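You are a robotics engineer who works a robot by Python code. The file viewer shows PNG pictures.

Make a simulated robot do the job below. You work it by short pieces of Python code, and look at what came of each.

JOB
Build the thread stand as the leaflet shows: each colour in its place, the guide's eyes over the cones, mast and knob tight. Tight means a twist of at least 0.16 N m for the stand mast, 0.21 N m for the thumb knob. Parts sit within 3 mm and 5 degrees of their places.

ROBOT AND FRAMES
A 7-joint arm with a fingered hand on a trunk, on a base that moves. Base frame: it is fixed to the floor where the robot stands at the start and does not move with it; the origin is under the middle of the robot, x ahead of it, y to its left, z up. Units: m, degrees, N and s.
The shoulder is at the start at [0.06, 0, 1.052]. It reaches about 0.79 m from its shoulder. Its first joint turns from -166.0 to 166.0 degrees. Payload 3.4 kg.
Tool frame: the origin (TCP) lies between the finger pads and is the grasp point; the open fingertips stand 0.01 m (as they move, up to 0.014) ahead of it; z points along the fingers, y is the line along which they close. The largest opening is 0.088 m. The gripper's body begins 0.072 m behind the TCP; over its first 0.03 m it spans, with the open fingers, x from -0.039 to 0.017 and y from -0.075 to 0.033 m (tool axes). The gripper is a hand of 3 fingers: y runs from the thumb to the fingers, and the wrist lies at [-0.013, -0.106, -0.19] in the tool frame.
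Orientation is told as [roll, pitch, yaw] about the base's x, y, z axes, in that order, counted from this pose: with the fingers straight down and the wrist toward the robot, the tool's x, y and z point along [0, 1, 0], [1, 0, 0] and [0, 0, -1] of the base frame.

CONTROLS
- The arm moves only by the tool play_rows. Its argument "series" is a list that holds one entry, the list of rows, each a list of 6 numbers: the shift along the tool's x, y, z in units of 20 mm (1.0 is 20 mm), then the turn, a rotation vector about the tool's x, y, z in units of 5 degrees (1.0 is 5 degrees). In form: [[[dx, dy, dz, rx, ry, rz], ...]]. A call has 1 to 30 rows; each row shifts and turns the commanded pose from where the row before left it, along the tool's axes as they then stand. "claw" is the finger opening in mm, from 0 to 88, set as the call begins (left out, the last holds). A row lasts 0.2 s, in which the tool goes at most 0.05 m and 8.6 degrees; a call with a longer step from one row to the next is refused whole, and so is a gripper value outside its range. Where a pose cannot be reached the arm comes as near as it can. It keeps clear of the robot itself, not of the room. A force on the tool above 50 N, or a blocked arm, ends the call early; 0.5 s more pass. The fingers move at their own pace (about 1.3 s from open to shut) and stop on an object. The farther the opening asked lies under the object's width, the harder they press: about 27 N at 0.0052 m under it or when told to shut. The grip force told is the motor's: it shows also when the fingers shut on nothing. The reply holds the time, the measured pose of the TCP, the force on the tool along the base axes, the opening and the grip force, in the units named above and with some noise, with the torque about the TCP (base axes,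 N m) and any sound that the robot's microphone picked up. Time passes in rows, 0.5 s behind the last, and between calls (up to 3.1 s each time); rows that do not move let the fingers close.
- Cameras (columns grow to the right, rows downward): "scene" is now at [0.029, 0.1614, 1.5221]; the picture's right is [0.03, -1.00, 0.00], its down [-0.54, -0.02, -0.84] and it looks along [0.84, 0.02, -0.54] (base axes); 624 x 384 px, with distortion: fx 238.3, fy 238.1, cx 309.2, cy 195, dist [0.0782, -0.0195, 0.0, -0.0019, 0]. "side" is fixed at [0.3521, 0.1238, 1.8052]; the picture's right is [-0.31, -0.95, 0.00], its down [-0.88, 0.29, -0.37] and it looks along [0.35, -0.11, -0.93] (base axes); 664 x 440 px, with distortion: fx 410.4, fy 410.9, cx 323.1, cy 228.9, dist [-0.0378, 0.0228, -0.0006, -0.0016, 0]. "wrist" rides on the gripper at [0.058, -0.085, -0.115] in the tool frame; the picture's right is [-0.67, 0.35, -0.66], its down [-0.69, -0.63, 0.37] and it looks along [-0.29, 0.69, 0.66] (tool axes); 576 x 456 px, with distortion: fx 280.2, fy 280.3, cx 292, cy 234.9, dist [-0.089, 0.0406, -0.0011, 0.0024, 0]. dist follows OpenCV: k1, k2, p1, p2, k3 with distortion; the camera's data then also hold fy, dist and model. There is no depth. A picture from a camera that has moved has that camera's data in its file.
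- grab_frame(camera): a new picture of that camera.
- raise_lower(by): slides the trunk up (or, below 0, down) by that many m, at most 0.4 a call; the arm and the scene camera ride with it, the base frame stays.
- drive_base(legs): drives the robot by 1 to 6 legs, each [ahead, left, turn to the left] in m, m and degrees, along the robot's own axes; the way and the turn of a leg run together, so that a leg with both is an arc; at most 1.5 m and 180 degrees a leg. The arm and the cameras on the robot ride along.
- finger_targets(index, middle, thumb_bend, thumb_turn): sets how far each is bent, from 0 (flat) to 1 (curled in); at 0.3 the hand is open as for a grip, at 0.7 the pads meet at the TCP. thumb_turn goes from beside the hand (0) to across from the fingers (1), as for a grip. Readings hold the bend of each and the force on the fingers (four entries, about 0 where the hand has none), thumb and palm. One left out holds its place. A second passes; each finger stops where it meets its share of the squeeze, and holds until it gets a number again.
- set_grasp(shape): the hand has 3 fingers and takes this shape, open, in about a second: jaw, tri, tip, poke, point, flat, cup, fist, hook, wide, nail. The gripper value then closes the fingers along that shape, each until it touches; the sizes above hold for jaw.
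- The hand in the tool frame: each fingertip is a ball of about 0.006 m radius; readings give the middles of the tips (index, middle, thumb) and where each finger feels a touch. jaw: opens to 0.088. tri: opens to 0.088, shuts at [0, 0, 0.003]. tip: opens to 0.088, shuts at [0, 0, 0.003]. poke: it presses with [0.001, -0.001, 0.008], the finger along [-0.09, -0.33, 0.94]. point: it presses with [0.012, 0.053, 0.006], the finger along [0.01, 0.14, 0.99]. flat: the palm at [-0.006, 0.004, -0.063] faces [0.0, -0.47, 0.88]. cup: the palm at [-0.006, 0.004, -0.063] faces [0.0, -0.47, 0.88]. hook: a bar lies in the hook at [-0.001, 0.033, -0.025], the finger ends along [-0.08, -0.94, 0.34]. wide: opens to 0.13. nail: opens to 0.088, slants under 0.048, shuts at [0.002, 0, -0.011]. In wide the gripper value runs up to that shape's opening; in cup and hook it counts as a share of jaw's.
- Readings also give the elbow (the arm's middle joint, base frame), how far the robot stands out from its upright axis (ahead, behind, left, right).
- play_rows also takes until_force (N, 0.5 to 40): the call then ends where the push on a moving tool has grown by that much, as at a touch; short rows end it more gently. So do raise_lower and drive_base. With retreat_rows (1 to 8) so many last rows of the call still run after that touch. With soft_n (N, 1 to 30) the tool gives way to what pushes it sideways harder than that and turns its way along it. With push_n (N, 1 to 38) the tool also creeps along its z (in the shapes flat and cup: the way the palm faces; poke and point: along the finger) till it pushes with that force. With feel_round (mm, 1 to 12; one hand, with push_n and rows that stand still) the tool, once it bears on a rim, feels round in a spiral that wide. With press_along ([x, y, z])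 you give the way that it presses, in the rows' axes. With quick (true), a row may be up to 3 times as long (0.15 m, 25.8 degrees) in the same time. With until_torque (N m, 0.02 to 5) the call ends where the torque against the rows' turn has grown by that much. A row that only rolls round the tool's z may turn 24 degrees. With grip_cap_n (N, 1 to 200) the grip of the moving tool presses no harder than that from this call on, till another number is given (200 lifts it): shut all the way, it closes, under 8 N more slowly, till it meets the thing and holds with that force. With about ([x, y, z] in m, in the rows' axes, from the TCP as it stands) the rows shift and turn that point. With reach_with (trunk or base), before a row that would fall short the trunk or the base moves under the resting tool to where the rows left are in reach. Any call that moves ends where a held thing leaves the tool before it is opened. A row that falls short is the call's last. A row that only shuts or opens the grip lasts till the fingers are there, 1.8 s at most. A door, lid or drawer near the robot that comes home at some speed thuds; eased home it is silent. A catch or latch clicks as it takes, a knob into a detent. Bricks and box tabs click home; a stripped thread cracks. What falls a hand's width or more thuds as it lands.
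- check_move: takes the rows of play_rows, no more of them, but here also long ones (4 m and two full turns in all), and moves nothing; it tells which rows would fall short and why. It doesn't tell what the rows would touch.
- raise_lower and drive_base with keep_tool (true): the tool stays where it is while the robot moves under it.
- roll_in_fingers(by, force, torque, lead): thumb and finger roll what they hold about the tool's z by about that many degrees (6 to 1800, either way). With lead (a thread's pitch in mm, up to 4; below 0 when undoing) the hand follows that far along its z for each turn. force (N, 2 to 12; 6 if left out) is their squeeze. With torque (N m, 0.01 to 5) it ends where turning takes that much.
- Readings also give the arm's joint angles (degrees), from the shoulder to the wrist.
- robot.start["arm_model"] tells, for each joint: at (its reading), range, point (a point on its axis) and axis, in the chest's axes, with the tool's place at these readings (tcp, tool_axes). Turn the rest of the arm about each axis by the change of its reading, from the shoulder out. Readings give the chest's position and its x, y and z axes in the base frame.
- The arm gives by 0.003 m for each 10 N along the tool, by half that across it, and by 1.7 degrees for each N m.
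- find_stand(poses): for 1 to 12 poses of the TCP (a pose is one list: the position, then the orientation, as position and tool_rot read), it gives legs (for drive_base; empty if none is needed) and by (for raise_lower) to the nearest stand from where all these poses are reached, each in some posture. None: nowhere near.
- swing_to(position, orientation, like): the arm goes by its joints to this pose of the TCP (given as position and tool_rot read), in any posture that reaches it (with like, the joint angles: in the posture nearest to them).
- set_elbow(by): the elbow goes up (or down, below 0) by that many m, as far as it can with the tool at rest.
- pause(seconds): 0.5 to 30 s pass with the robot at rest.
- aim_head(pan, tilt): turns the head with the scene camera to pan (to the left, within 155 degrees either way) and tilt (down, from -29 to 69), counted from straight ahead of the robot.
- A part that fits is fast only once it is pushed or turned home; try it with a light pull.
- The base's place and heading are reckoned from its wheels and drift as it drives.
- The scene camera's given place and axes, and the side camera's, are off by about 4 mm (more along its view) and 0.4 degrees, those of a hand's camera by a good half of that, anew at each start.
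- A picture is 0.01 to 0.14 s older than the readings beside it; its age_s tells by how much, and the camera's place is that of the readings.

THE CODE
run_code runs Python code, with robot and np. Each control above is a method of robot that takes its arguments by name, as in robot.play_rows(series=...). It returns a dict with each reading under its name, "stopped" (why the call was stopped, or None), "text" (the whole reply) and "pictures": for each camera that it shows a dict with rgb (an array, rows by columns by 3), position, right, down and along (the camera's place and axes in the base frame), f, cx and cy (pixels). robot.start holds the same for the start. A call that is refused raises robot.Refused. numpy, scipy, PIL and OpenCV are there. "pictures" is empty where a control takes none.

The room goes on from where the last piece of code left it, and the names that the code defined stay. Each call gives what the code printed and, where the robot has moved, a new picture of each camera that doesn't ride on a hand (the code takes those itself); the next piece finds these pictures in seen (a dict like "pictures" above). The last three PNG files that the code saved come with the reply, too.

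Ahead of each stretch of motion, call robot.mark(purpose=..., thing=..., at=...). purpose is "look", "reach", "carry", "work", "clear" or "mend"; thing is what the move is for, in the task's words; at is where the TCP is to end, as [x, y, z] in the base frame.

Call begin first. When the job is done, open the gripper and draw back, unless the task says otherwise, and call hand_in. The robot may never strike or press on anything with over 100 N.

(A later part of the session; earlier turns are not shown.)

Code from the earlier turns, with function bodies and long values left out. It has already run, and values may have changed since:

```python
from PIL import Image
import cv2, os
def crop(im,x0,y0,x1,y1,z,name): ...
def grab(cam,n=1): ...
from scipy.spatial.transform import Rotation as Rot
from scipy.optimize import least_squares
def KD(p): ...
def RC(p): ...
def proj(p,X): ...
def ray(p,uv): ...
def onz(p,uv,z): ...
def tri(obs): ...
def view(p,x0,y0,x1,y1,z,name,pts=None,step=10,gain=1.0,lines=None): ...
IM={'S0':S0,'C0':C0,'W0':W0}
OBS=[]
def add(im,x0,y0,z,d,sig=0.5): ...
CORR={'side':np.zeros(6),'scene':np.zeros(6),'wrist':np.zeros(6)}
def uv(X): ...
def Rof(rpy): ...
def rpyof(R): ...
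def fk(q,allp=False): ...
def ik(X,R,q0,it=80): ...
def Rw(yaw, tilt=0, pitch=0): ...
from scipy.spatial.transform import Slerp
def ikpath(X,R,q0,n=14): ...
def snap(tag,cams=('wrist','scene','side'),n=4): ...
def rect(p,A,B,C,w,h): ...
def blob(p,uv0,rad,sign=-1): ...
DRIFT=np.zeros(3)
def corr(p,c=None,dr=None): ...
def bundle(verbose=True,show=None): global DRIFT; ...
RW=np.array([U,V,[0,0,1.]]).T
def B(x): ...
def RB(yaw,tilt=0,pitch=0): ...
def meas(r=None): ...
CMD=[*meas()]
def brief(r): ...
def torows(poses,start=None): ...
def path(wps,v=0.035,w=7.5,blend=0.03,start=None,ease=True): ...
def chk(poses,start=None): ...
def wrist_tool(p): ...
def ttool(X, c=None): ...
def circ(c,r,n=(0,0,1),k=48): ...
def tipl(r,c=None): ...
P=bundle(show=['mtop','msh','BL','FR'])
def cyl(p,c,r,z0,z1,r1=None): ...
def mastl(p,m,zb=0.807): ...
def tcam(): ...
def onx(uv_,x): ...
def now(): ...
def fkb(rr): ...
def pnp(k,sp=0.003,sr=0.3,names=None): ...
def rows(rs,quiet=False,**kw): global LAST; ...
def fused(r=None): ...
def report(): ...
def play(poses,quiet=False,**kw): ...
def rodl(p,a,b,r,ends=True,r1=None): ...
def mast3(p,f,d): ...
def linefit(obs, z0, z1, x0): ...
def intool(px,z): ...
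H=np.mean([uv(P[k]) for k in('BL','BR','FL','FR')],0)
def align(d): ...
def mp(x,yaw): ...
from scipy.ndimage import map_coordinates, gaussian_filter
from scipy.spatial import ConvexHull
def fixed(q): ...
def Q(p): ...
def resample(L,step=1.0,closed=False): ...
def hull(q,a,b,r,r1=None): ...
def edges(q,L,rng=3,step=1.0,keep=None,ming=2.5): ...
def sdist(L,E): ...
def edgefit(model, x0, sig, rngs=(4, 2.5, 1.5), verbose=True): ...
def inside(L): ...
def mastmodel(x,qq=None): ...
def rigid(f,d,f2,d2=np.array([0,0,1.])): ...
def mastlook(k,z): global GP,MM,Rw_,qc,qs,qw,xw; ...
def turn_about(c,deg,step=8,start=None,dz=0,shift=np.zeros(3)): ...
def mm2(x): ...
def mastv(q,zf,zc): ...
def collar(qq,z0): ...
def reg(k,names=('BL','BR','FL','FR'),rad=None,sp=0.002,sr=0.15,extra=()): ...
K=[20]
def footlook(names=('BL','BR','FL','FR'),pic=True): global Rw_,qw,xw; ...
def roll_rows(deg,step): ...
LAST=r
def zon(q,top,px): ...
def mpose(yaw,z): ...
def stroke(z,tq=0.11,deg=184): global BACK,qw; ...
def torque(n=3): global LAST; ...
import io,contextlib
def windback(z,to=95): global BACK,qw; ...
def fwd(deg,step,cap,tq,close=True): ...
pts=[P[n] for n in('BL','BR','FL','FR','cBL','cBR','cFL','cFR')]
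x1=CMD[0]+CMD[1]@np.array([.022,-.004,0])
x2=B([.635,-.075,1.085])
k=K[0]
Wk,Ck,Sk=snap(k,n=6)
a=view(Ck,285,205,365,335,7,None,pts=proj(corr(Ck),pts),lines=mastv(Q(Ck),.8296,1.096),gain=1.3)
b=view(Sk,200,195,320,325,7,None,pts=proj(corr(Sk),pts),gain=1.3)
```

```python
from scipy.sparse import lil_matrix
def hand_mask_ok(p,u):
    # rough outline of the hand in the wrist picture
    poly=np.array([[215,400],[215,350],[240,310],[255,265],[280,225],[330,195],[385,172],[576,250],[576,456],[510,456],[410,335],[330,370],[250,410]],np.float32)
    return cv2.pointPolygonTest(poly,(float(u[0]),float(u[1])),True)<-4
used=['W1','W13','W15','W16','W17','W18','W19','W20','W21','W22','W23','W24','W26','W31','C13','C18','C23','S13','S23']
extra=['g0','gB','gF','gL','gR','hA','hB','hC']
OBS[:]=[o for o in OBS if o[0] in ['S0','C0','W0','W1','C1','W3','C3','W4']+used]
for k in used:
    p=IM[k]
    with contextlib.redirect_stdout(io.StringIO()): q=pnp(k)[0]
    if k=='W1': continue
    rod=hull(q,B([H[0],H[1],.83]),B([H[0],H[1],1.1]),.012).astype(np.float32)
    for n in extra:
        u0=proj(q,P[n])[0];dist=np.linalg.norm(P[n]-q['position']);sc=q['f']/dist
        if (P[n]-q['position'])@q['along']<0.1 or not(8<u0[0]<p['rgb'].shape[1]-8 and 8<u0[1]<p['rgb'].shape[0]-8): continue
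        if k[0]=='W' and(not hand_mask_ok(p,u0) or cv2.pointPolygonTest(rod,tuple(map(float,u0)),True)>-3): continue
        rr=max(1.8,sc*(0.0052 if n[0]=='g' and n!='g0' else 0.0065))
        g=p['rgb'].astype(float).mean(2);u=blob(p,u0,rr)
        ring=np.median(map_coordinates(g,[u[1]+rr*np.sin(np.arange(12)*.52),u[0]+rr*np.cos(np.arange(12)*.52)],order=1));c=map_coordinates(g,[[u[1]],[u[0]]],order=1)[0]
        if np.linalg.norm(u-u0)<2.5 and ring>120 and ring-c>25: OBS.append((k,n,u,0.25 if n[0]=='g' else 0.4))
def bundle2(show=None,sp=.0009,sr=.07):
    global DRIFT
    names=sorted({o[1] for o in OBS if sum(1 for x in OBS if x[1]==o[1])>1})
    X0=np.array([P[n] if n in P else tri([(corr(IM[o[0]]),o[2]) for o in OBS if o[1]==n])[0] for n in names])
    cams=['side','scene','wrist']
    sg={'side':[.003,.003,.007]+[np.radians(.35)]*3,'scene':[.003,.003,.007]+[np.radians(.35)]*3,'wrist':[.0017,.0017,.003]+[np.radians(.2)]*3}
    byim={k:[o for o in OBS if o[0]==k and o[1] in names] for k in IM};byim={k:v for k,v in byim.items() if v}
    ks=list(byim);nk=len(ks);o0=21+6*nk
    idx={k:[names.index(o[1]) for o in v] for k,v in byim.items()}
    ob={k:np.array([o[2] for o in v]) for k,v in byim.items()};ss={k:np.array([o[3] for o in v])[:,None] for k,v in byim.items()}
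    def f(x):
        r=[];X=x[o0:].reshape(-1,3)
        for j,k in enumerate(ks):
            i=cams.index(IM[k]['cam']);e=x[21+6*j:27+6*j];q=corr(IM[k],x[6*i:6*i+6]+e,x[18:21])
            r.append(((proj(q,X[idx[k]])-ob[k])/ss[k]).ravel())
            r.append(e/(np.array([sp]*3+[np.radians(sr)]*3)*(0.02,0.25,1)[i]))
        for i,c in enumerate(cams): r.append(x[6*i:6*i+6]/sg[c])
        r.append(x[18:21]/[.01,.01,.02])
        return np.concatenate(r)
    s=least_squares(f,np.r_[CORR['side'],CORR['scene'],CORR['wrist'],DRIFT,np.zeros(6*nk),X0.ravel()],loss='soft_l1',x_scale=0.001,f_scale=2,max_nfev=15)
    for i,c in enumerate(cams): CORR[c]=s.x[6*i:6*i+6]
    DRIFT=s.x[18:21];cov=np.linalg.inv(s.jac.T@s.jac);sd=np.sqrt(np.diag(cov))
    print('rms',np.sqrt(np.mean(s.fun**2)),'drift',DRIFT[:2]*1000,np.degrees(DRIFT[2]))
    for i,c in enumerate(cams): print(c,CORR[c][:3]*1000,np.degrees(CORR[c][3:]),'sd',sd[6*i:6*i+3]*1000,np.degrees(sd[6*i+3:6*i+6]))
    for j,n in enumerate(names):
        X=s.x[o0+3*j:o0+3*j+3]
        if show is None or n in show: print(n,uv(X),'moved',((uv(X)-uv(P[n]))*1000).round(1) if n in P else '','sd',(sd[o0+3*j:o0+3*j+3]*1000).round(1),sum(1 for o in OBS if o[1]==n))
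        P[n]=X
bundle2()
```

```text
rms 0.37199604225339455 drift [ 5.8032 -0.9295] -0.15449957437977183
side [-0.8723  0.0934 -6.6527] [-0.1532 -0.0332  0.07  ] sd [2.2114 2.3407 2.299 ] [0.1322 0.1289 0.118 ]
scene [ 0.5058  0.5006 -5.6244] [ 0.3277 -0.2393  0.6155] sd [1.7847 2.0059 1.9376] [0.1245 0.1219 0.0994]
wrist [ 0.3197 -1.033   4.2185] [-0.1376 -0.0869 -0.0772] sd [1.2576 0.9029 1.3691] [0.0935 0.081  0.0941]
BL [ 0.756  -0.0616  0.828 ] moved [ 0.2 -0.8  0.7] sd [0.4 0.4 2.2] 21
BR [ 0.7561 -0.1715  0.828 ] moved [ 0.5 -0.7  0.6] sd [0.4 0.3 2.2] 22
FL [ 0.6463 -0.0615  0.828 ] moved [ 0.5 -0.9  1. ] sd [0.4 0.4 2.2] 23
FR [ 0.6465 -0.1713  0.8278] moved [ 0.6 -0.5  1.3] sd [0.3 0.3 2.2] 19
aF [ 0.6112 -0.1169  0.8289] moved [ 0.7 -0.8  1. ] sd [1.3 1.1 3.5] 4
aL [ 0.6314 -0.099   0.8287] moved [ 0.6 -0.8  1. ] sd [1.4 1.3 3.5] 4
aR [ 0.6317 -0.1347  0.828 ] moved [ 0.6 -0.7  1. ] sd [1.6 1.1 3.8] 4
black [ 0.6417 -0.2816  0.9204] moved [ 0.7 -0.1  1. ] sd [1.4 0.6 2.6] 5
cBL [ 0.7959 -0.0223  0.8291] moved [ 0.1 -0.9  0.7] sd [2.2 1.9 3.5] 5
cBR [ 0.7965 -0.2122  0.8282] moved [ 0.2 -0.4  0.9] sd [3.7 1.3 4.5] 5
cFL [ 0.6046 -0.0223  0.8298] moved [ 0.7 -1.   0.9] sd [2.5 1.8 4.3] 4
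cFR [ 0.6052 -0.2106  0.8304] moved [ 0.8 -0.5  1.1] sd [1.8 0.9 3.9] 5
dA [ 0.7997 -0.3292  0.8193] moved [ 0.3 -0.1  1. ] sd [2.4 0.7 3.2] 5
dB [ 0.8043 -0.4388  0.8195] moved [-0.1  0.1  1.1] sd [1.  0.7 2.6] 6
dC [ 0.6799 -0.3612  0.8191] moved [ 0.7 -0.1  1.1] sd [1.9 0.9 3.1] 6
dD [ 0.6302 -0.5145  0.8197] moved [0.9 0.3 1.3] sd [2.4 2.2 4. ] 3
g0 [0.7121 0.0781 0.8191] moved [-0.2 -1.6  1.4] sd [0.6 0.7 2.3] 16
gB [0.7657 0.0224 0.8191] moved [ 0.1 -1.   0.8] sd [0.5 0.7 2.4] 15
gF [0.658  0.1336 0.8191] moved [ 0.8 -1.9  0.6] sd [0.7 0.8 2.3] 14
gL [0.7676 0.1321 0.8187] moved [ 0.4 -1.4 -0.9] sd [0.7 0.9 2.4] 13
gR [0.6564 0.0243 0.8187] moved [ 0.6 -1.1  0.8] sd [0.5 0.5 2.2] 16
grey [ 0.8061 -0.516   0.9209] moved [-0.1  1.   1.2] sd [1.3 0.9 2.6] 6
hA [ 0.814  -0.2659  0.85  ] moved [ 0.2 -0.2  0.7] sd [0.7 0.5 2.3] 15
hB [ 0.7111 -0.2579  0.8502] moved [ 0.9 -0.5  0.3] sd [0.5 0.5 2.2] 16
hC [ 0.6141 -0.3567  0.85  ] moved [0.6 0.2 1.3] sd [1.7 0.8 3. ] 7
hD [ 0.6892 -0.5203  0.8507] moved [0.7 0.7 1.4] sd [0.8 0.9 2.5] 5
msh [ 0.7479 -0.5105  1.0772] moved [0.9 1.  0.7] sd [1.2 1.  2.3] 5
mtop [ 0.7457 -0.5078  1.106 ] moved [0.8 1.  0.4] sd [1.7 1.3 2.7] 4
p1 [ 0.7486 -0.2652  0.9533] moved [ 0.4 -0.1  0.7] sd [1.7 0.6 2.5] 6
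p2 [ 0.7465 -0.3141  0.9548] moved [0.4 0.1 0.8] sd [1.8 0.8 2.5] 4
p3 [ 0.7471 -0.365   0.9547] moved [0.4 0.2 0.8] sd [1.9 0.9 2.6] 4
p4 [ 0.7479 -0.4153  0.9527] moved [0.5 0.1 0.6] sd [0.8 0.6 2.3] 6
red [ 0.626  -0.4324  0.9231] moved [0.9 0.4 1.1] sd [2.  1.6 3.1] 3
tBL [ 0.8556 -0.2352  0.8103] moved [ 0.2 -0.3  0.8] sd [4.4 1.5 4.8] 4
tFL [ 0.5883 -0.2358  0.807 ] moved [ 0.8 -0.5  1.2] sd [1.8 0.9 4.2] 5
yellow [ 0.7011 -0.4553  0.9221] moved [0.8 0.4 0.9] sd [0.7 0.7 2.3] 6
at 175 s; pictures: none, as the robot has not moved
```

```python
PLATE=np.array([*np.mean([uv(P[n]) for n in('BL','BR','FL','FR')],0)[:2],0.]);PZ=0.828;HS=0.0549
def holes(pl):
    c,s=np.cos(pl[2]),np.sin(pl[2])
    return {n:B([pl[0]+c*a*HS-s*b*HS,pl[1]+s*a*HS+c*b*HS,PZ]) for n,(a,b) in dict(BL=(1,1),BR=(1,-1),FL=(-1,1),FR=(-1,-1)).items()}
def fitplate(views,guess,static=None):
    global PLATE,H
    ob=[];Hs=holes(guess)
    for j,(k,ns) in enumerate(views):
        p=IM[k];q=corr(p)
        for n in ns:
            X=Hs[n] if n in Hs else P[n]
            u0=proj(q,X)[0];dist=np.linalg.norm(X-q['position'])
            rr=max(3.5,0.0045/dist*q['f']*1.3+2) if n in Hs else max(1.8,q['f']/dist*0.0058)
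            if n not in Hs: u0=blob(p,u0,rr+1)
            ob.append((j,n,blob(p,u0,rr)))
    def f(x):
        Hs=holes(x[:3]);r=[]
        qs_=[corr(IM[k],CORR[IM[k]['cam']]+x[3+6*j:9+6*j]) for j,(k,_) in enumerate(views)]
        for j,n,u in ob: r.append((proj(qs_[j],Hs[n] if n in Hs else P[n])[0]-u)/(0.15 if n in Hs else 0.3))
        for j,(k,_) in enumerate(views): r.append(x[3+6*j:9+6*j]/(np.array([.0009]*3+[np.radians(.07)]*3)*{'W':1,'C':.25,'S':.02}[k[0]]))
        return np.concatenate(r)
    s=least_squares(f,np.r_[guess,np.zeros(6*len(views))],x_scale=.001,loss='soft_l1')
    PLATE=s.x[:3];H=np.array([PLATE[0],PLATE[1],PZ]);P.update(holes(PLATE))
    print('plate',PLATE[:2],np.degrees(PLATE[2]),'res',s.fun[:2*len(ob)].round(1))
OBS_OLD=list(OBS);print(PLATE)
fitplate([('W35',['BL','BR','FL','FR','g0','gB','gL','gR']),('C35',['BL','BR','FL','FR','g0','gB','gL','gR','gF']),('S35',['BL','BR'])],PLATE+[.003,-.003,np.radians(-2)])
qw,xw,Rw_=reg('W35');qc,_,_=reg('C35')
x,E=edgefit(mm2,[0,0,.830],[.0002,.0002,.005])
qs=Q(IM['S35']);collar((qs,),1.097)
CMD[:]=xw,Rw_
ch=np.array(LAST['chest position']);A=np.array(LAST['chest axes']).T
def jpath(poses,q0,dz=0,verbose=True):
    q=np.array(q0,float);out=[]
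    for x,R in poses:
        q,e=ikpath(A.T@(x-ch-[0,0,dz]),A.T@R,q,n=5);out.append(q)
        if verbose: print('   ',uv(x).round(3),q.round(0),round(e,4))
    return out
for t,yaws in((60,(-35,-55,-75,-95,-110)),(-45,(85,65,45,25,5))):
    for dz in(0,-.12):
        print('tilt',t,'dz',dz)
        for q0 in([0,40,0,110,0,-40,60*np.sign(t)],LAST['joint angles']):
            jpath([(B([H[0],H[1],.843]),RB(y,t)) for y in yaws],q0,dz);print()
```

```text
[ 0.7012 -0.1165  0.    ]
plate [ 0.7041 -0.1199] -2.1476735755129135 res [  0.6   0.2  -0.2   0.1  -0.5  -0.1   0.1  -0.1   0.2   0.1  -0.1  -0.   -0.5   0.1   0.1  -0.5   0.   -0.6  -0.4   0.3   0.3   0.3   0.2  -0.1  -0.2   0.8
   0.2   0.1   1.9  -3.3  -0.2  -0.3 -10.7  -5.9   0.1   0.4  -0.3  -0.4]
W35 shift mm [-0.1916  0.6847 -0.0576] rot [ 0.0254  0.0024 -0.0146] res [ 0.4  0.1 -0.2  0.  -0.4 -0.   0.2 -0.1]
  tool [ 0.6322 -0.0786  1.0855] [-0.3289  0.0961  0.1228]
C35 shift mm [ 0.0532 -0.0743  0.0315] rot [ 0.0031 -0.0126  0.0089] res [ 0.  -0.5 -0.3  0.3  0.2  0.3  0.1 -0.1]
  tool [ 0.3334 -0.0669  1.4164] [ 47.5176  -8.7312 -18.6537]
edgefit [-0.     -0.      0.8304] [(65, 0.12)]
edgefit [ 0.7042 -0.1201  1.0982] [(24, 0.31)]
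tilt 60 dz 0
    [ 0.704 -0.12   0.843] [ -5.  40.   3. 132.  -6. -59.  69.] 0.0
    [ 0.704 -0.12   0.843] [-19.  40.   4. 132.  31. -61.  64.] 0.0
    [ 0.704 -0.12   0.843] [-30.  43.   4. 122.  66. -62.  55.] 0.0
    [ 0.704 -0.12   0.843] [-36.  49.   3. 107.  94. -69.  45.] 0.0
    [ 0.704 -0.12   0.843] [-38.  56.   2.  92. 111. -77.  39.] 0.0

    [ 0.704 -0.12   0.843] [ -5.  40.   3. 132.  -6. -59.  69.] 0.0
    [ 0.704 -0.12   0.843] [-19.  40.   4. 132.  31. -61.  64.] 0.0
    [ 0.704 -0.12   0.843] [-30.  43.   4. 122.  66. -62.  55.] 0.0
    [ 0.704 -0.12   0.843] [-36.  49.   3. 107.  94. -69.  45.] 0.0
    [ 0.704 -0.12   0.843] [-38.  56.   2.  92. 111. -77.  39.] 0.0

tilt 60 dz -0.12
    [ 0.704 -0.12   0.843] [ -5.  12.   4. 139.  -8. -37.  74.] 0.0
    [ 0.704 -0.12   0.843] [-22.  12.   2. 138.  42. -42.  49.] 0.0
    [ 0.704 -0.12   0.843] [-33.  19.   2. 128.  78. -55.  35.] 0.0
    [ 0.704 -0.12   0.843] [-38.  28.   1. 113. 102. -70.  29.] 0.0
    [ 0.704 -0.12   0.843] [-40.  37.   1.  98. 114. -81.  26.] 0.0

    [ 0.704 -0.12   0.843] [-14.  12.  -5. 139.  -9. -37.  77.] 0.0
    [ 0.704 -0.12   0.843] [-24.  12.  -1. 138.  42. -42.  50.] 0.0
    [ 0.704 -0.12   0.843] [-33.  19.   1. 128.  78. -55.  35.] 0.0
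    [ 0.704 -0.12   0.843] [-38.  28.   1. 113. 102. -70.  29.] 0.0
    [ 0.704 -0.12   0.843] [-40.  37.   1.  98. 114. -81.  26.] 0.0

tilt -45 dz 0
    [ 0.704 -0.12   0.843] [  1.  31.   5. 126. -53. -37. -39.] 0.0
    [ 0.704 -0.12   0.843] [-14.  29.   0. 129. -11. -35. -54.] 0.0
    [ 0.704 -0.12   0.843] [-28.  31.  -4. 126.  33. -34. -72.] 0.0
    [ 0.704 -0.12   0.843] [-34.  36.  -2. 116.  73. -41. -91.] 0.0
    [ 0.704 -0.12   0.843] [ -35.   43.    0.  102.   99.  -53. -102.] 0.0

    [ 0.704 -0.12   0.843] [-10.  31.  -6. 126. -53. -41. -34.] 0.0
    [ 0.704 -0.12   0.843] [-18.  29.  -3. 129. -12. -35. -52.] 0.0
    [ 0.704 -0.12   0.843] [-29.  31.  -5. 126.  33. -34. -71.] 0.0
    [ 0.704 -0.12   0.843] [-35.  36.  -3. 116.  73. -40. -91.] 0.0
    [ 0.704 -0.12   0.843] [ -35.   43.    0.  102.   99.  -53. -102.] 0.0

tilt -45 dz -0.12
    [ 0.704 -0.12   0.843] [  4.   9.   8. 126. -82. -29.  -2.] 0.0
    [ 0.704 -0.12   0.843] [-13.   6.   1. 130. -27. -13. -37.] 0.0
    [ 0.704 -0.12   0.843] [ -33.    9.   -9.  127.   65.  -20. -108.] 0.0
    [ 0.704 -0.12   0.843] [ -33.   16.   -2.  117.   95.  -39. -121.] 0.0
    [ 0.704 -0.12   0.843] [ -35.   26.   -0.  103.  110.  -57. -122.] 0.0

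    [ 0.704 -0.12   0.843] [-113.  -37.  -99.  126.   -8.    1.  -97.] 0.0001
    [ 0.704 -0.12   0.843] [-122.  -25. -102.  130.   42.  -17. -121.] 0.0001
    [ 0.704 -0.12   0.843] [-131.  -63.  -89.  127.   55.  -68. -146.] 0.0
    [ 0.704 -0.12   0.843] [-146.  -84.  -82.  117.   41. -103. -146.] 0.0123
    [ 0.704 -0.12   0.843] [-158.  -84.  -84.  103.   42. -115. -136.] 0.0147
at 175 s; pictures: none, as the robot has not moved
```

```python
WC=np.array([-.013,-.106,-.19]);AX=np.array([0,.6,.8])
def caps_hand(w=0.04,shape='jaw'):
    h=w/2+.006;C=[]
    def fing(x0,x1):
        tip=np.array([x1,h,.003]);dip=np.array([x1,min(h+.009-.12*w,.05),-.011]);pip=np.array([(x0+x1)/2,.033+.15*w,-.030]);mcp=np.array([x0,.024,-.066])
        return [(tip,dip,.0065,'tip'),(dip,pip,.0075,'fing'),(pip,mcp,.009,'fing')]
    C+=fing(.008,.005 if shape=='jaw' else 0)
    if shape=='jaw': C+=fing(-.012,-.009)
    else: C+=[(np.array([-.007,-.003,-.039]),np.array([-.007,.005,-.026]),.0065,'mid'),(np.array([-.007,.005,-.026]),np.array([-.009,.028,-.028]),.0075,'mid'),(np.array([-.009,.028,-.028]),np.array([-.012,.024,-.066]),.009,'mid')]
    tt=np.array([0,-h,.002]);ti=np.array([0,-(.027+.2*w),-.018]);tm=np.array([0,-(.031+.1*w),-.045]);tc=np.array([0,-.030,-.088])
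    C+=[(tt,ti,.007,'tip'),(ti,tm,.0095,'thumb'),(tm,tc,.015,'thumb')]
    for x in(.001,-.011,-.023): C.append((np.array([x,.016,-.070]),WC+AX*.085+[x+.013,0,0],.017,'palm'))
    C.append((WC+AX*.035,WC+AX*.062,.036,'flange'));C.append((WC,WC+AX*.02,.047,'wrist'))
    cam=np.array([.061,-.093,-.123]);C.append((cam,cam,.018,'cam'));C.append((cam,WC+AX*.06+[.03,0,0],.009,'cam'))
    return C
def drawcaps(q,x,R,C):
    L=[]
    for a,b,r,_ in C:
        a=x+R@a;b=x+R@b
        X=np.vstack([proj(q,circ(c,r,c-q['position'],24)) for c in(a,b)]);Hh=X[ConvexHull(X).vertices];L.append(np.vstack([Hh,Hh[:1]]))
    return L
o=[]
for k,kw,w in(('S13','W13',.006),('C13','W13',.006),('S23','W23',.036),('C23','W23',.036),('S35','W35',.045),('C20','W20',.0)):
    q=Q(IM[k]);x,R=wrist_tool(IM[kw]);c=proj(q,x+R@np.array([0,-.05,-.1]))[0];s=62 if k[0]=='S' else 50
    o.append(cv2.resize(view(q,c[0]-s,c[1]-s,c[0]+s,c[1]+s,4.2*62/s,None,lines=drawcaps(q,x,R,caps_hand(w)),gain=1.5,step=200),(520,520)))
Image.fromarray(np.vstack([np.hstack(o[:3]),np.hstack(o[3:])])).save('a.png')
x,R=wrist_tool(IM['W23']);view(IM['W23'],200,150,576,456,3,'b.png',lines=drawcaps(Q(IM['W23']),x,R,caps_hand(.036)[:9]),gain=1.6,step=20)
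```

```text
at 175 s; pictures: a.png, b.png
```

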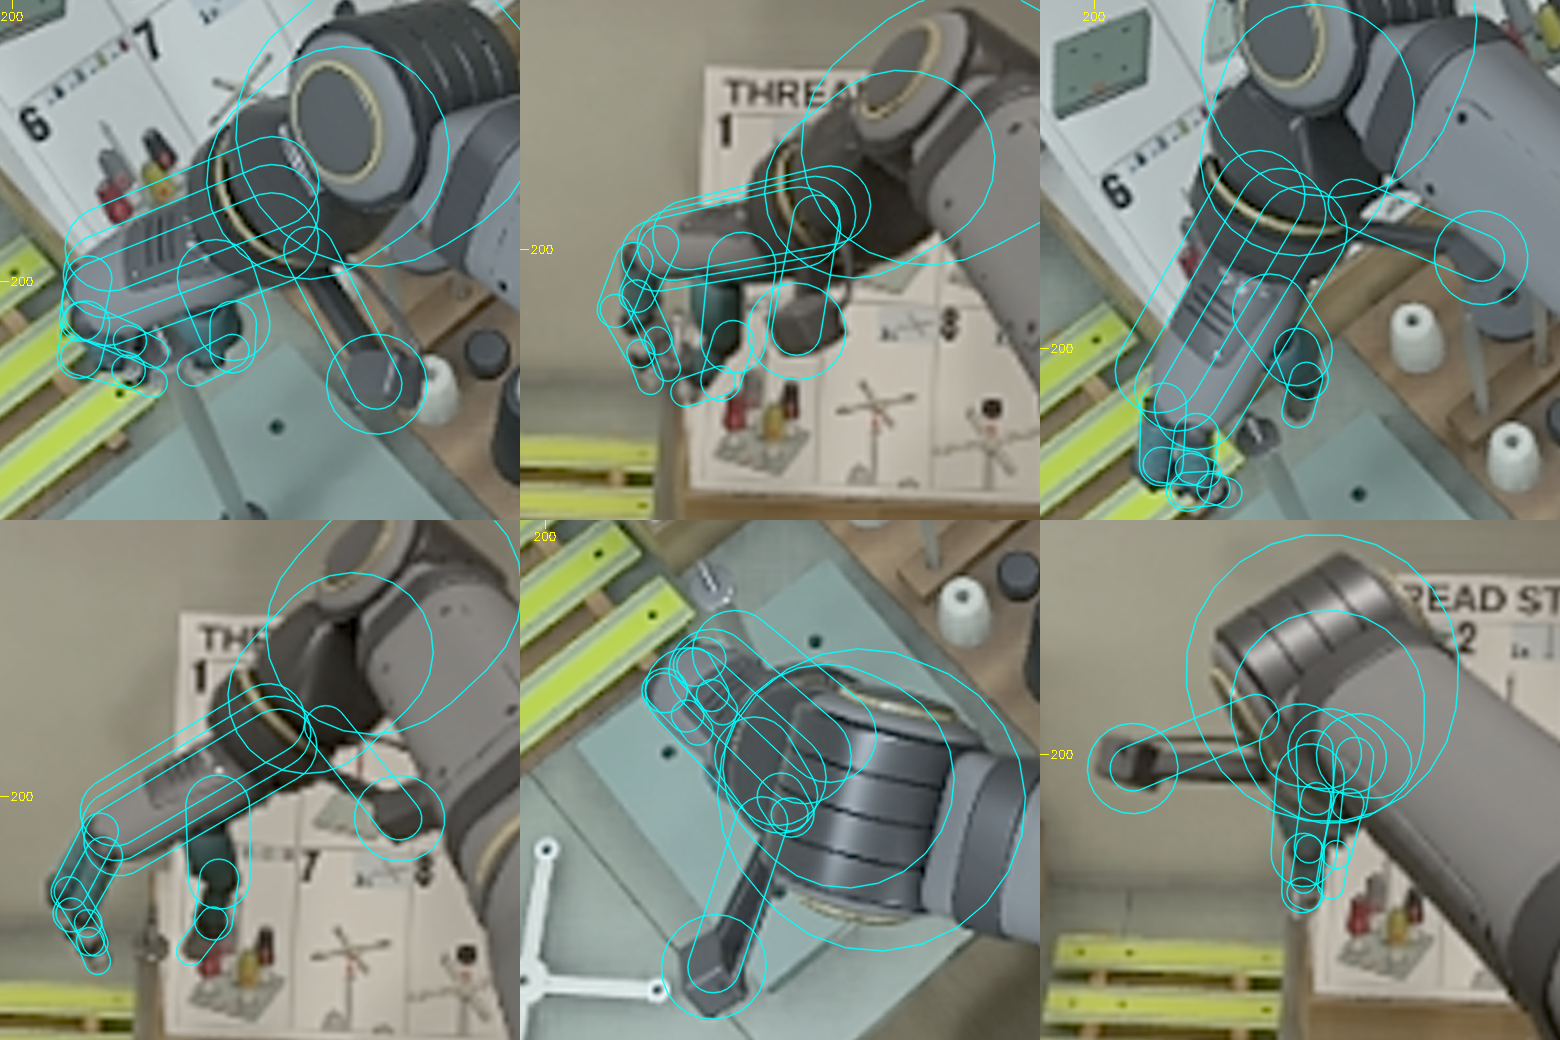

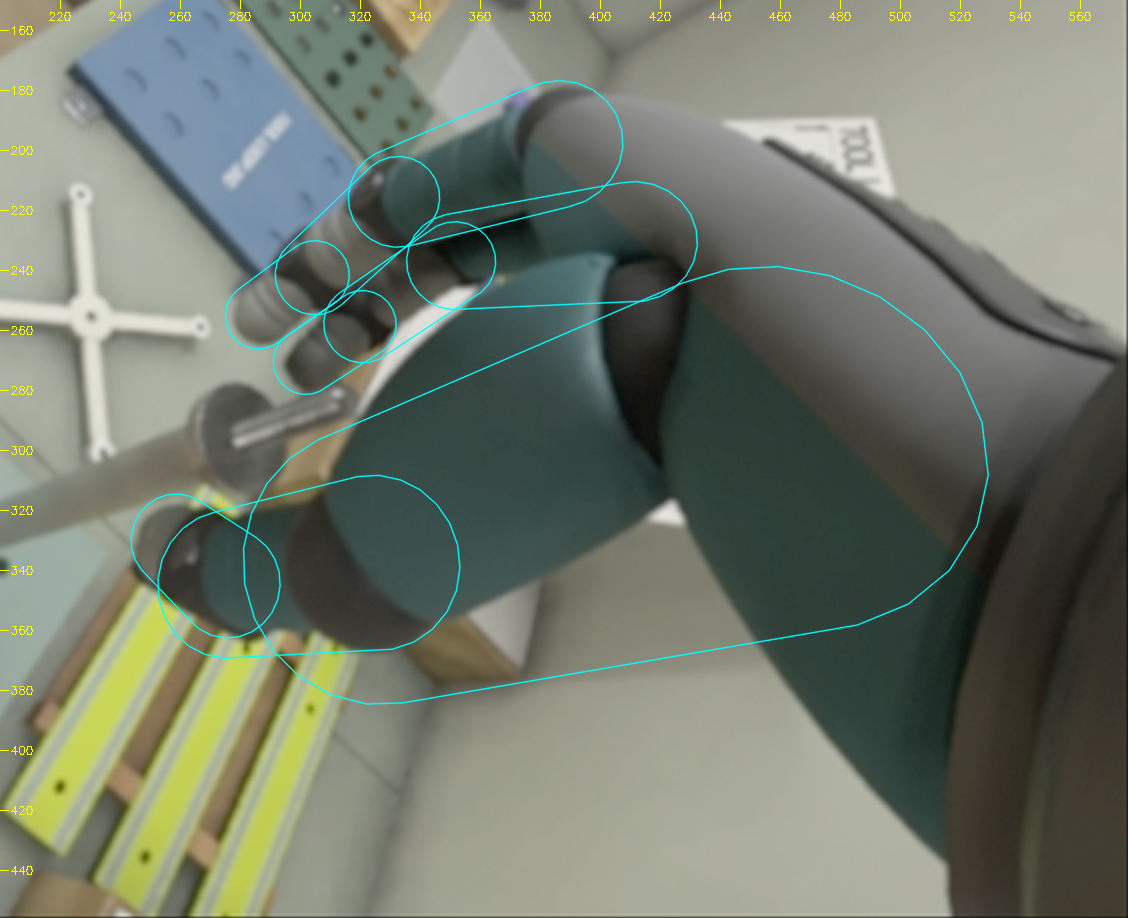

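```python
def caps_hand(w=0.04,shape='jaw'):
    h=w/2+.006;C=[]
    def fing(x0,x1):
        tip=np.array([x1,h,.003]);dip=np.array([x1,min(h+.009-.12*w,.052),-.011]);pip=np.array([(x0+x1)/2,.034+.15*w,-.030]);mcp=np.array([x0,.024,-.066])
        return [(tip,dip,.0065,'tip'),(dip,pip,.0075,'fing'),(pip,mcp,.009,'fing')]
    C+=fing(.008,.005 if shape=='jaw' else 0)
    if shape=='jaw': C+=fing(-.012,-.009)
    else: C+=[(np.array([-.007,-.003,-.039]),np.array([-.007,.005,-.026]),.0065,'mid'),(np.array([-.007,.005,-.026]),np.array([-.009,.028,-.028]),.0075,'mid'),(np.array([-.009,.028,-.028]),np.array([-.012,.024,-.066]),.009,'mid')]
    tt=np.array([0,-h,.002]);ti=np.array([0,-(.027+.2*w),-.018]);tm=np.array([0,-(.031+.1*w),-.045]);tc=np.array([0,-.030,-.088])
    C+=[(tt,ti,.007,'tip'),(ti,tm,.0095,'thumb'),(tm,tc,.014,'thumb')]
    for x in(.003,-.012): C.append((np.array([x,.016,-.072]),WC+AX*.09+[x+.008,0,0],.016,'palm'))
    C.append((WC+AX*.035,WC+AX*.072,.035,'flange'));C.append((WC,WC+AX*.015,.05,'wrist'))
    cam=np.array([.062,-.094,-.124]);C.append((cam,cam,.019,'cam'));C.append((cam,WC+AX*.06+[.03,0,0],.009,'cam'))
    return C
def spheres(C):
    S=[];N=[]
    for a,b,r,n in C:
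        k=max(1,int(np.linalg.norm(b-a)/0.004))
        for t in np.linspace(0,1,k+1): S.append(np.r_[a+(b-a)*t,r]);N.append(n)
    return np.array(S),N
def sd_fr(X,c,z0,z1,r0,r1):
    rr=np.hypot(X[:,0]-c[0],X[:,1]-c[1]);t=np.clip((X[:,2]-z0)/(z1-z0),0,1);dr=rr-(r0+(r1-r0)*t);dz=np.maximum(z0-X[:,2],X[:,2]-z1)
    return np.hypot(np.maximum(dr,0),np.maximum(dz,0))+np.minimum(np.maximum(dr,dz),0)
def sd_box(X,lo,hi):
    d=np.maximum(np.array(lo)-X,X-np.array(hi));return np.linalg.norm(np.maximum(d,0),axis=1)+np.minimum(d.max(1),0)
ENV={}
TZ=0.810
ENV['table']=('box',[.56,-1.5,.77],[1.1,1.5,.806]);ENV['tray']=('box',[.588,-.555,.80],[.857,-.235,TZ])
ENV['stand']=('box',[.853,-.575,.80],[1.05,-.125,.876]);ENV['strips']=('box',[.81,-.13,.80],[.99,.04,.835]);ENV['bin']=('box',[.53,-1.0,.80],[1.05,-.585,.94])
ENV['rack']=('box',[.735,-.437,.80],[.761,-.243,.829])
for n in('black','grey','yellow','red'): ENV[n]=('fr',uv(P[n]),TZ,.922,.028,.018)
for n in('hA','hB','hC','hD'): ENV[n]=('fr',uv(P[n]),TZ,.8505,.016,.012)
for n in('dA','dB','dC','dD'): ENV[n]=('fr',uv(P[n]),TZ,.8195,.029,.029)
for n in('p1','p2','p3','p4'): ENV[n]=('fr',uv(P[n]),TZ,.955,.004,.004)
ENV['knob']=('fr',[.687,-.293],TZ,.828,.014,.014);ENV['guide']=('fr',uv(P['g0']),.805,.820,.085,.085)
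def setplate():
    ENV['plate']=('box',[H[0]-.098,H[1]-.098,.80],[H[0]+.098,H[1]+.098,PZ]);ENV['mast']=('fr',H,.85,1.125,.006,.006);ENV['foot']=('fr',H,PZ,.853,.014,.014);ENV['collar']=('fr',H,1.092,1.099,.01,.01)
setplate()
def sdf(X,ignore=()):
    D={}
    for n,e in ENV.items():
        if n in ignore: continue
        D[n]=sd_box(X,e[1],e[2]) if e[0]=='box' else sd_fr(X,*e[1:])
    nl=np.array([-.866,0,.5]);D['leaflet']=np.where((X[:,1]>-.6)&(X[:,1]<-.11)&(X[:,2]<1.17)&(X[:,2]>.86),(X-[.853,0,.876])@nl,1)
    return D
def clear(x,R,w=.04,shape='jaw',ignore=(),extra=None,top=3,skip=()):
    S,N=spheres([c for c in caps_hand(w,shape) if c[3] not in skip]+(extra or []));X=(x+S[:,:3]@R.T)@RW;out=[]
    for n,d in sdf(X,ignore).items():
        d=d-S[:,3];j=d.argmin();out.append((round(float(d[j])*1000,1),n,N[j]))
    return sorted(out)[:top]
def clearpath(ps,w=.04,shape='jaw',ignore=(),extra=None,start=None):
    best={};prev=start or CMD
    for i,p in enumerate(ps):
        for t in(.5,1):
            x=prev[0]+(p[0]-prev[0])*t;R=Slerp([0,1],Rot.from_matrix([prev[1],p[1]]))(t).as_matrix()
            for d,n,part in clear(x,R,w,shape,ignore,extra,top=5):
                if n not in best or d<best[n][0]: best[n]=(d,n,part,i)
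        prev=p
    print('clearance',sorted(best.values())[:5])
GF=np.array([-.001,0,.002])
def fpose(yaw,back=0,up=0,t=58,z=.8445):
    R=RB(yaw,t);h=RB(yaw)[:,0];return (B([H[0],H[1],z])-R@GF-back*h+[0,0,up],R)
wps=[(B([.625,-.105,1.03]),RB(-15,22)),(B([.635,-.15,.95]),RB(-33,48)),fpose(-38,.05,.022)]
ps=path(wps,v=0.03,w=7.5,blend=0.03);chk(ps);clearpath(ps,.046)
jpath(ps[::2],LAST['joint angles']);
clearpath([fpose(y) for y in range(-38,-131,-8)],.028,ignore=('foot',),start=fpose(-38))
clearpath([fpose(-38,.025,.008),fpose(-38)],.046,start=fpose(-38,.05,.022))
```

```text
13 would fall short: row 8, 9, 10 (row 8: joint 4 at its end (1 is at the shoulder); short by 0.006 m and 2.0 degrees; another posture of the arm reaches the last pose; with reach_with the robot looks for a place from which the rows are in reach)
fingertips at the last pose, as now bent (base frame): [[0.709, 0.129, 0.871], [0.707, 0.12, 0.859], [0.651, 0.139, 0.868]]
clearance [(18.9, 'collar', 'fing', 1), (22.1, 'black', 'palm', 12), (22.9, 'mast', 'fing', 1), (24.7, 'plate', 'tip', 12), (37.7, 'foot', 'tip', 12)]
    [ 0.631 -0.082  1.078] [-25.  -8.   2. 114. -22.  43.  42.] 0.0
    [ 0.628 -0.095  1.05 ] [-22. -12.  -0. 124. -18.  30.  49.] 0.0
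    [ 0.627 -0.111  1.02 ] [-18. -14.  -2. 135. -14.  16.  54.] 0.0
    [ 0.631 -0.13   0.985] [-15. -12.  -4. 145. -11.  -4.  60.] 0.0
    [ 0.638 -0.148  0.949] [ -9.  -3.  -3. 147. -11. -26.  67.] 0.0352
    [ 0.657 -0.156  0.902] [ -5.  17.  -1. 147.  -9. -46.  69.] 0.0069
    [ 0.673 -0.16   0.868] [ -3.  30.  -0. 143.  -8. -58.  71.] 0.0
clearance [(2.7, 'plate', 'tip', 0), (7.8, 'mast', 'tip', 0), (24.7, 'table', 'tip', 0), (52.3, 'guide', 'flange', 11), (58.6, 'hB', 'palm', 0)]
clearance [(2.7, 'plate', 'tip', 1), (8.0, 'foot', 'tip', 1), (16.5, 'mast', 'tip', 1), (24.7, 'table', 'tip', 1), (32.0, 'black', 'palm', 0)]
at 175 s; pictures: scene, side
```

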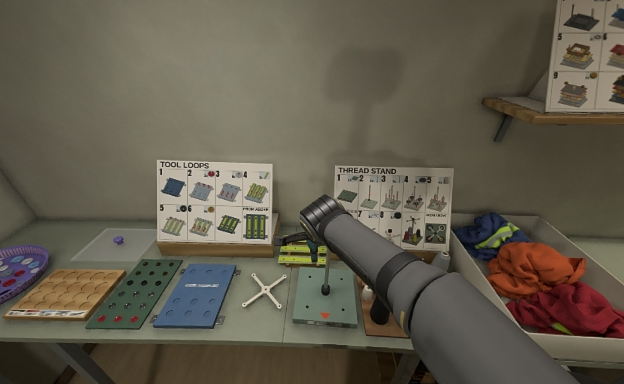

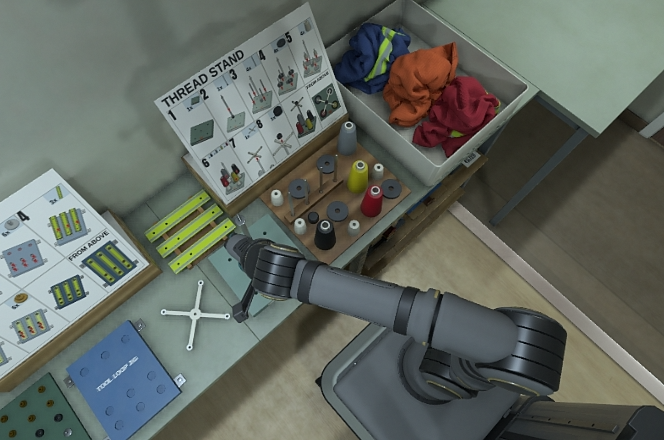

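```python
wps=[(B([.645,-.13,1.05]),RB(-20,22)),(B([.676,-.15,.97]),RB(-38,46)),fpose(-40,.034,.018)]
ps=path(wps,v=0.03,w=7.5,blend=0.02);chk(ps);clearpath(ps,.046)
jpath(ps[::2],LAST['joint angles']);
```

```text
13 every row is in reach
fingertips at the last pose, as now bent (base frame): [[0.712, 0.144, 0.867], [0.709, 0.135, 0.855], [0.654, 0.156, 0.864]]
clearance [(5.8, 'collar', 'fing', 2), (9.8, 'mast', 'fing', 2), (20.7, 'plate', 'tip', 12), (24.6, 'foot', 'tip', 12), (36.7, 'black', 'palm', 12)]
    [ 0.634 -0.085  1.081] [-24.  -8.   2. 113. -22.  43.  42.] 0.0
    [ 0.64  -0.11   1.064] [-21. -12.  -1. 121. -19.  33.  49.] 0.0
    [ 0.648 -0.132  1.042] [-15. -13.  -2. 129. -15.  21.  55.] 0.0
    [ 0.663 -0.142  1.004] [  6.  -9.  16. 137. -25.   1.  79.] 0.0001
    [ 0.676 -0.149  0.961] [ 11.   2.  19. 142.   7. -21.  55.] 0.0
    [ 0.679 -0.148  0.904] [ -1.  18.   6. 143.   1. -43.  63.] 0.0
    [ 0.682 -0.147  0.864] [ -5.  31.   2. 141.  -1. -57.  68.] 0.0
at 175 s; pictures: scene, side
```

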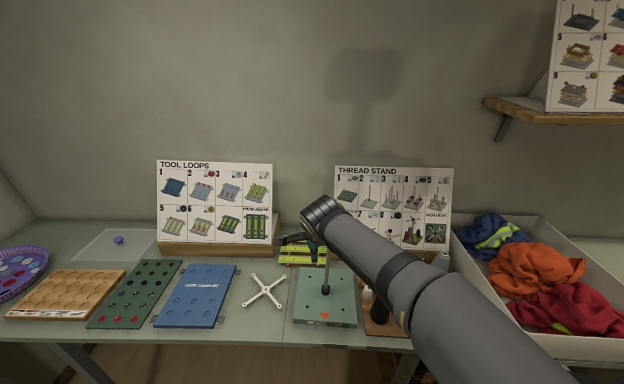

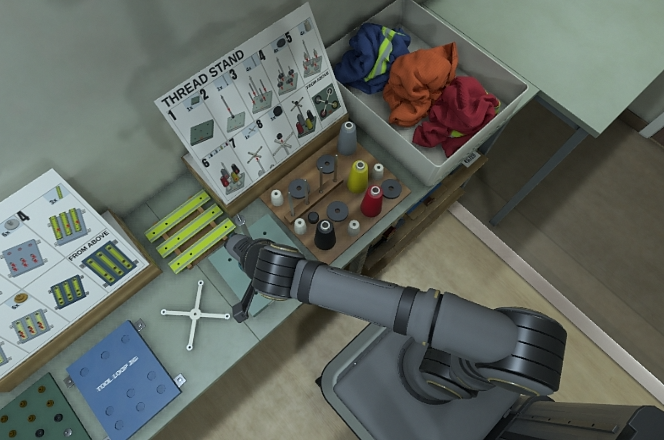

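```python
for a,b in(((.620,-.14,1.06),(.676,-.168,.975)),((.625,-.145,1.06),(.68,-.165,.98)),((.625,-.15,1.07),(.682,-.162,.985))):
    wps=[(B(a),RB(-14,14)),(B(b),RB(-38,42)),fpose(-40,.034,.018)]
    ps=path(wps,v=0.03,w=7.5,blend=0.02);chk(ps);clearpath(ps,.046)
```

```text
13 every row is in reach
fingertips at the last pose, as now bent (base frame): [[0.712, 0.144, 0.867], [0.709, 0.135, 0.855], [0.654, 0.156, 0.864]]
clearance [(18.8, 'collar', 'fing', 1), (20.7, 'plate', 'tip', 12), (22.0, 'mast', 'fing', 1), (24.6, 'foot', 'tip', 12), (35.9, 'black', 'palm', 11)]
13 every row is in reach
fingertips at the last pose, as now bent (base frame): [[0.712, 0.144, 0.867], [0.709, 0.135, 0.854], [0.654, 0.156, 0.864]]
clearance [(16.5, 'collar', 'fing', 1), (20.1, 'mast', 'fing', 1), (20.7, 'plate', 'tip', 12), (24.6, 'foot', 'tip', 12), (36.7, 'black', 'palm', 11)]
13 every row is in reach
fingertips at the last pose, as now bent (base frame): [[0.712, 0.144, 0.867], [0.709, 0.135, 0.855], [0.654, 0.156, 0.864]]
clearance [(17.8, 'collar', 'fing', 1), (20.2, 'mast', 'fing', 1), (20.7, 'plate', 'tip', 12), (24.6, 'foot', 'tip', 12), (36.7, 'black', 'palm', 12)]
at 175 s; pictures: scene, side
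```

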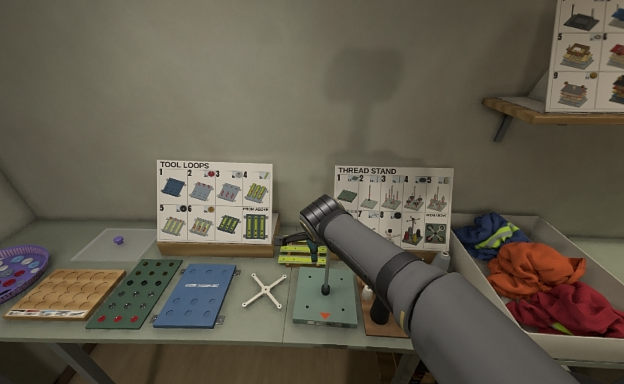

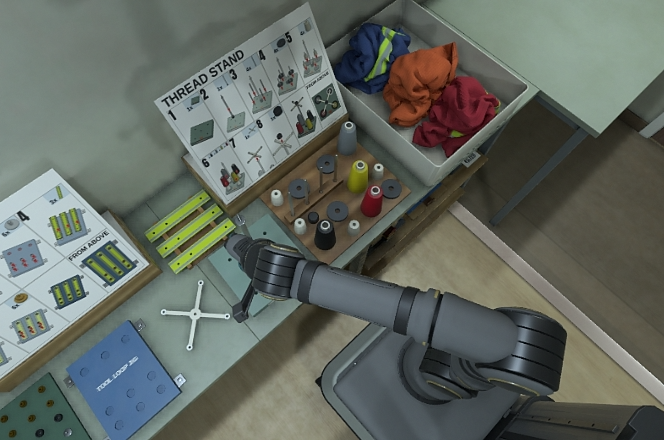

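```python
wps=[(B((.620,-.14,1.06)),RB(-14,14)),(B((.676,-.168,.975)),RB(-38,42)),fpose(-40,.036,.022)]
ps=path(wps,v=0.025,w=6.5,blend=0.02)
robot.mark(purpose='reach',thing='stand mast',at=fpose(-40)[0].round(3).tolist())
play(ps)
K[0]+=1;k=K[0];Wk,Ck,Sk=snap(k,n=6)
view(Wk,0,0,576,456,2,'a.png',pts=proj(corr(Wk),[P[n] for n in('BL','BR','FL','FR')]),lines=mastv(Q(Wk),.8304,1.098)[:1],gain=1.3,step=20);print(k)
```

```text
t 178.0 uv [ 0.6808 -0.1482  0.868 ] rot [ 58.1   0.1 -40.1] F [-0.3  0.6 -0.7] T [-0.026 -0.032  0.03 ] w 0.0455 gf 0.2 ff [0.0, 0.0, 0.0, 0.0, 0.0, 0.1] q [30.4, 36.8, 34.6, 141.3, 0.2, -56.2, 47.5] stopped: None
   | joints allow a turn about the tool's z of: [50.0, -340.0]
    cam [ 0.6798 -0.1501  0.8677] [ 58.1   -0.02 -40.04]    fk [ 0.6812 -0.1505  0.8686] [ 58.08   0.18 -40.18]    fused [ 0.6806 -0.1496  0.8681] [ 58.09   0.09 -40.11]
    aim [ 0.6803 -0.1484  0.8684]
36
at 178 s; pictures: scene, side, a.png
```

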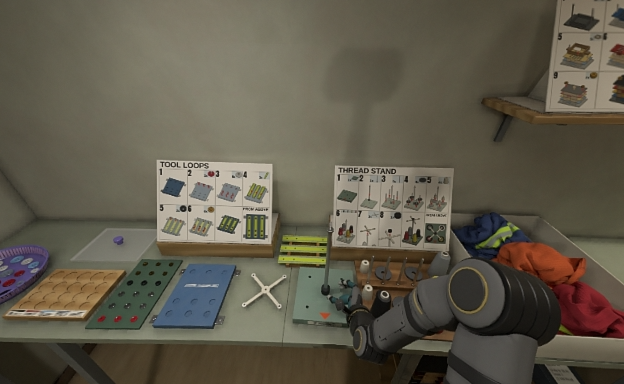

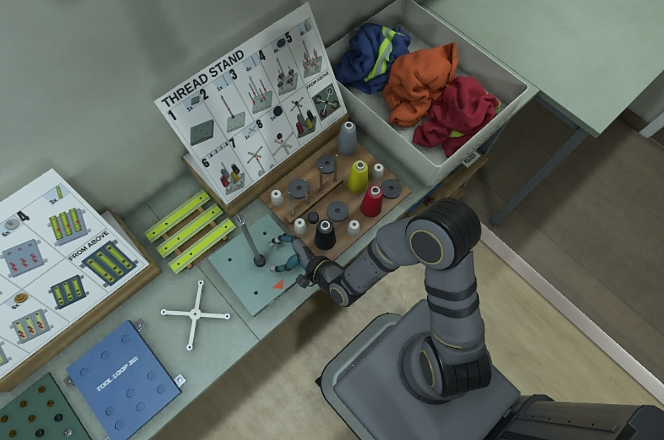

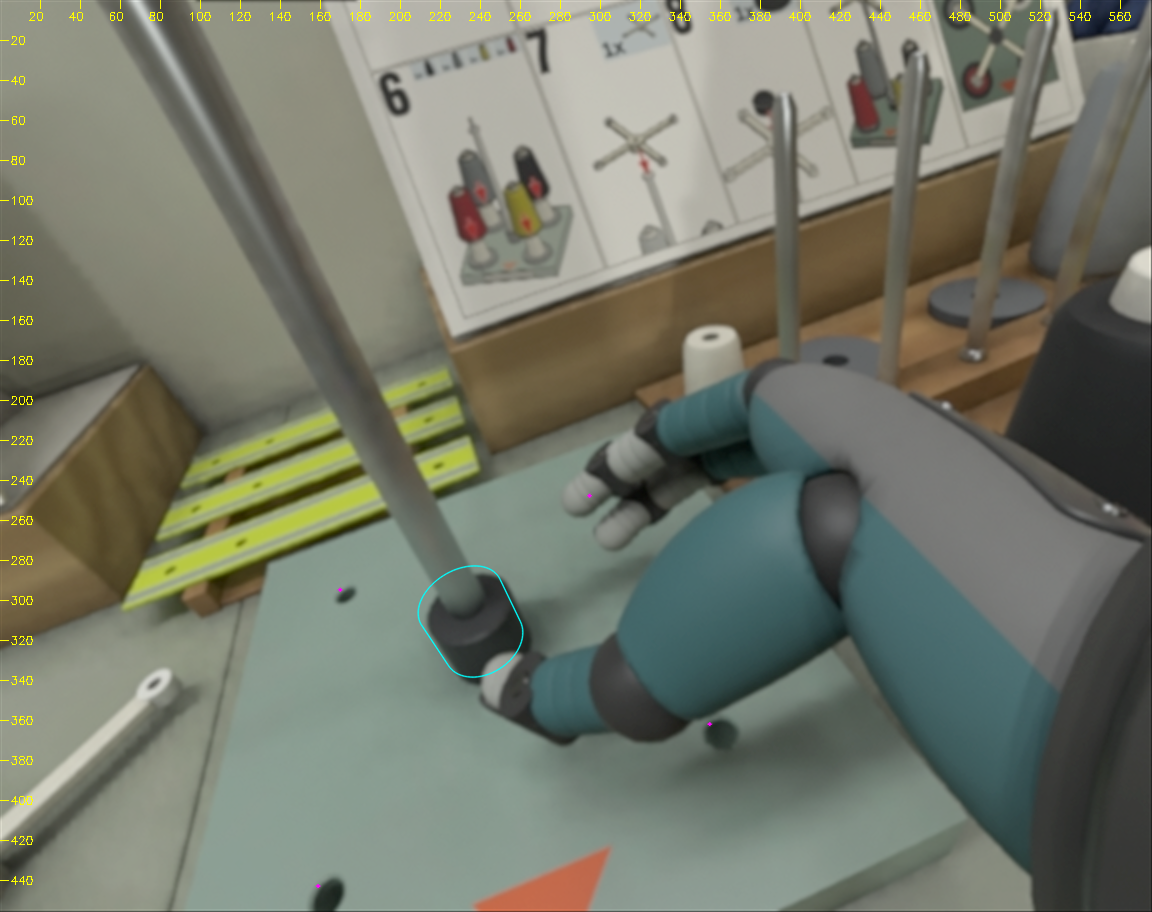

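```python
OBS[:]=[(o[0],'o'+o[1],o[2],o[3]) if o[1] in('BL','BR','FL','FR') else o for o in OBS_OLD]
P.update({'o'+n:X for n,X in holes(np.array([.7012,-.1165,0])).items()})
def addblob(k,n,u0,rr,sig=0.2):
    u=blob(IM[k],u0,rr);OBS[:]=[o for o in OBS if not(o[0]==k and o[1]==n)];OBS.append((k,n,u,sig));return u
for k,ns in(('W35',['BL','BR','FL','FR','g0','gB','gL','gR']),('C35',['BL','BR','FL','FR','g0','gB','gR']),('S35',['BL','BR']),('C36',['BL','BR','FL','g0']),('S36',['BL','BR','FL','g0','gB','gL','gF','gR'])):
    q=corr(IM[k])
    for n in ns:
        dist=np.linalg.norm(P[n]-q['position']);addblob(k,n,proj(q,P[n])[0],max(3.5,0.0045/dist*q['f']*1.3+2) if n[0]!='g' else max(1.8,q['f']/dist*0.0058),.2 if n[0]!='g' else .3)
print(addblob('W36','BL',(172.5,297.5),8),addblob('W36','FR',(360.5,367),12),addblob('W36','gB',(77,342),5,.3),addblob('W36','hA',(355.5,168.5),5,.4),addblob('W36','dA',(418,180),7,.6))
a=view(IM['W36'],140,420,190,456,10,None,gain=1.3);b=view(IM['W36'],370,0,576,200,4.5,None,gain=1.3);c=view(IM['W36'],200,275,280,355,9,None,gain=1.8)
Image.fromarray(a).save('a.png');Image.fromarray(b).save('b.png');Image.fromarray(c).save('c.png')
```

```text
[172.8399 297.6641] [360.1536 367.708 ] [ 76.6922 341.804 ] [355.012  168.3194] [417.6998 180.0107]
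at 178 s; pictures: a.png, b.png, c.png
```

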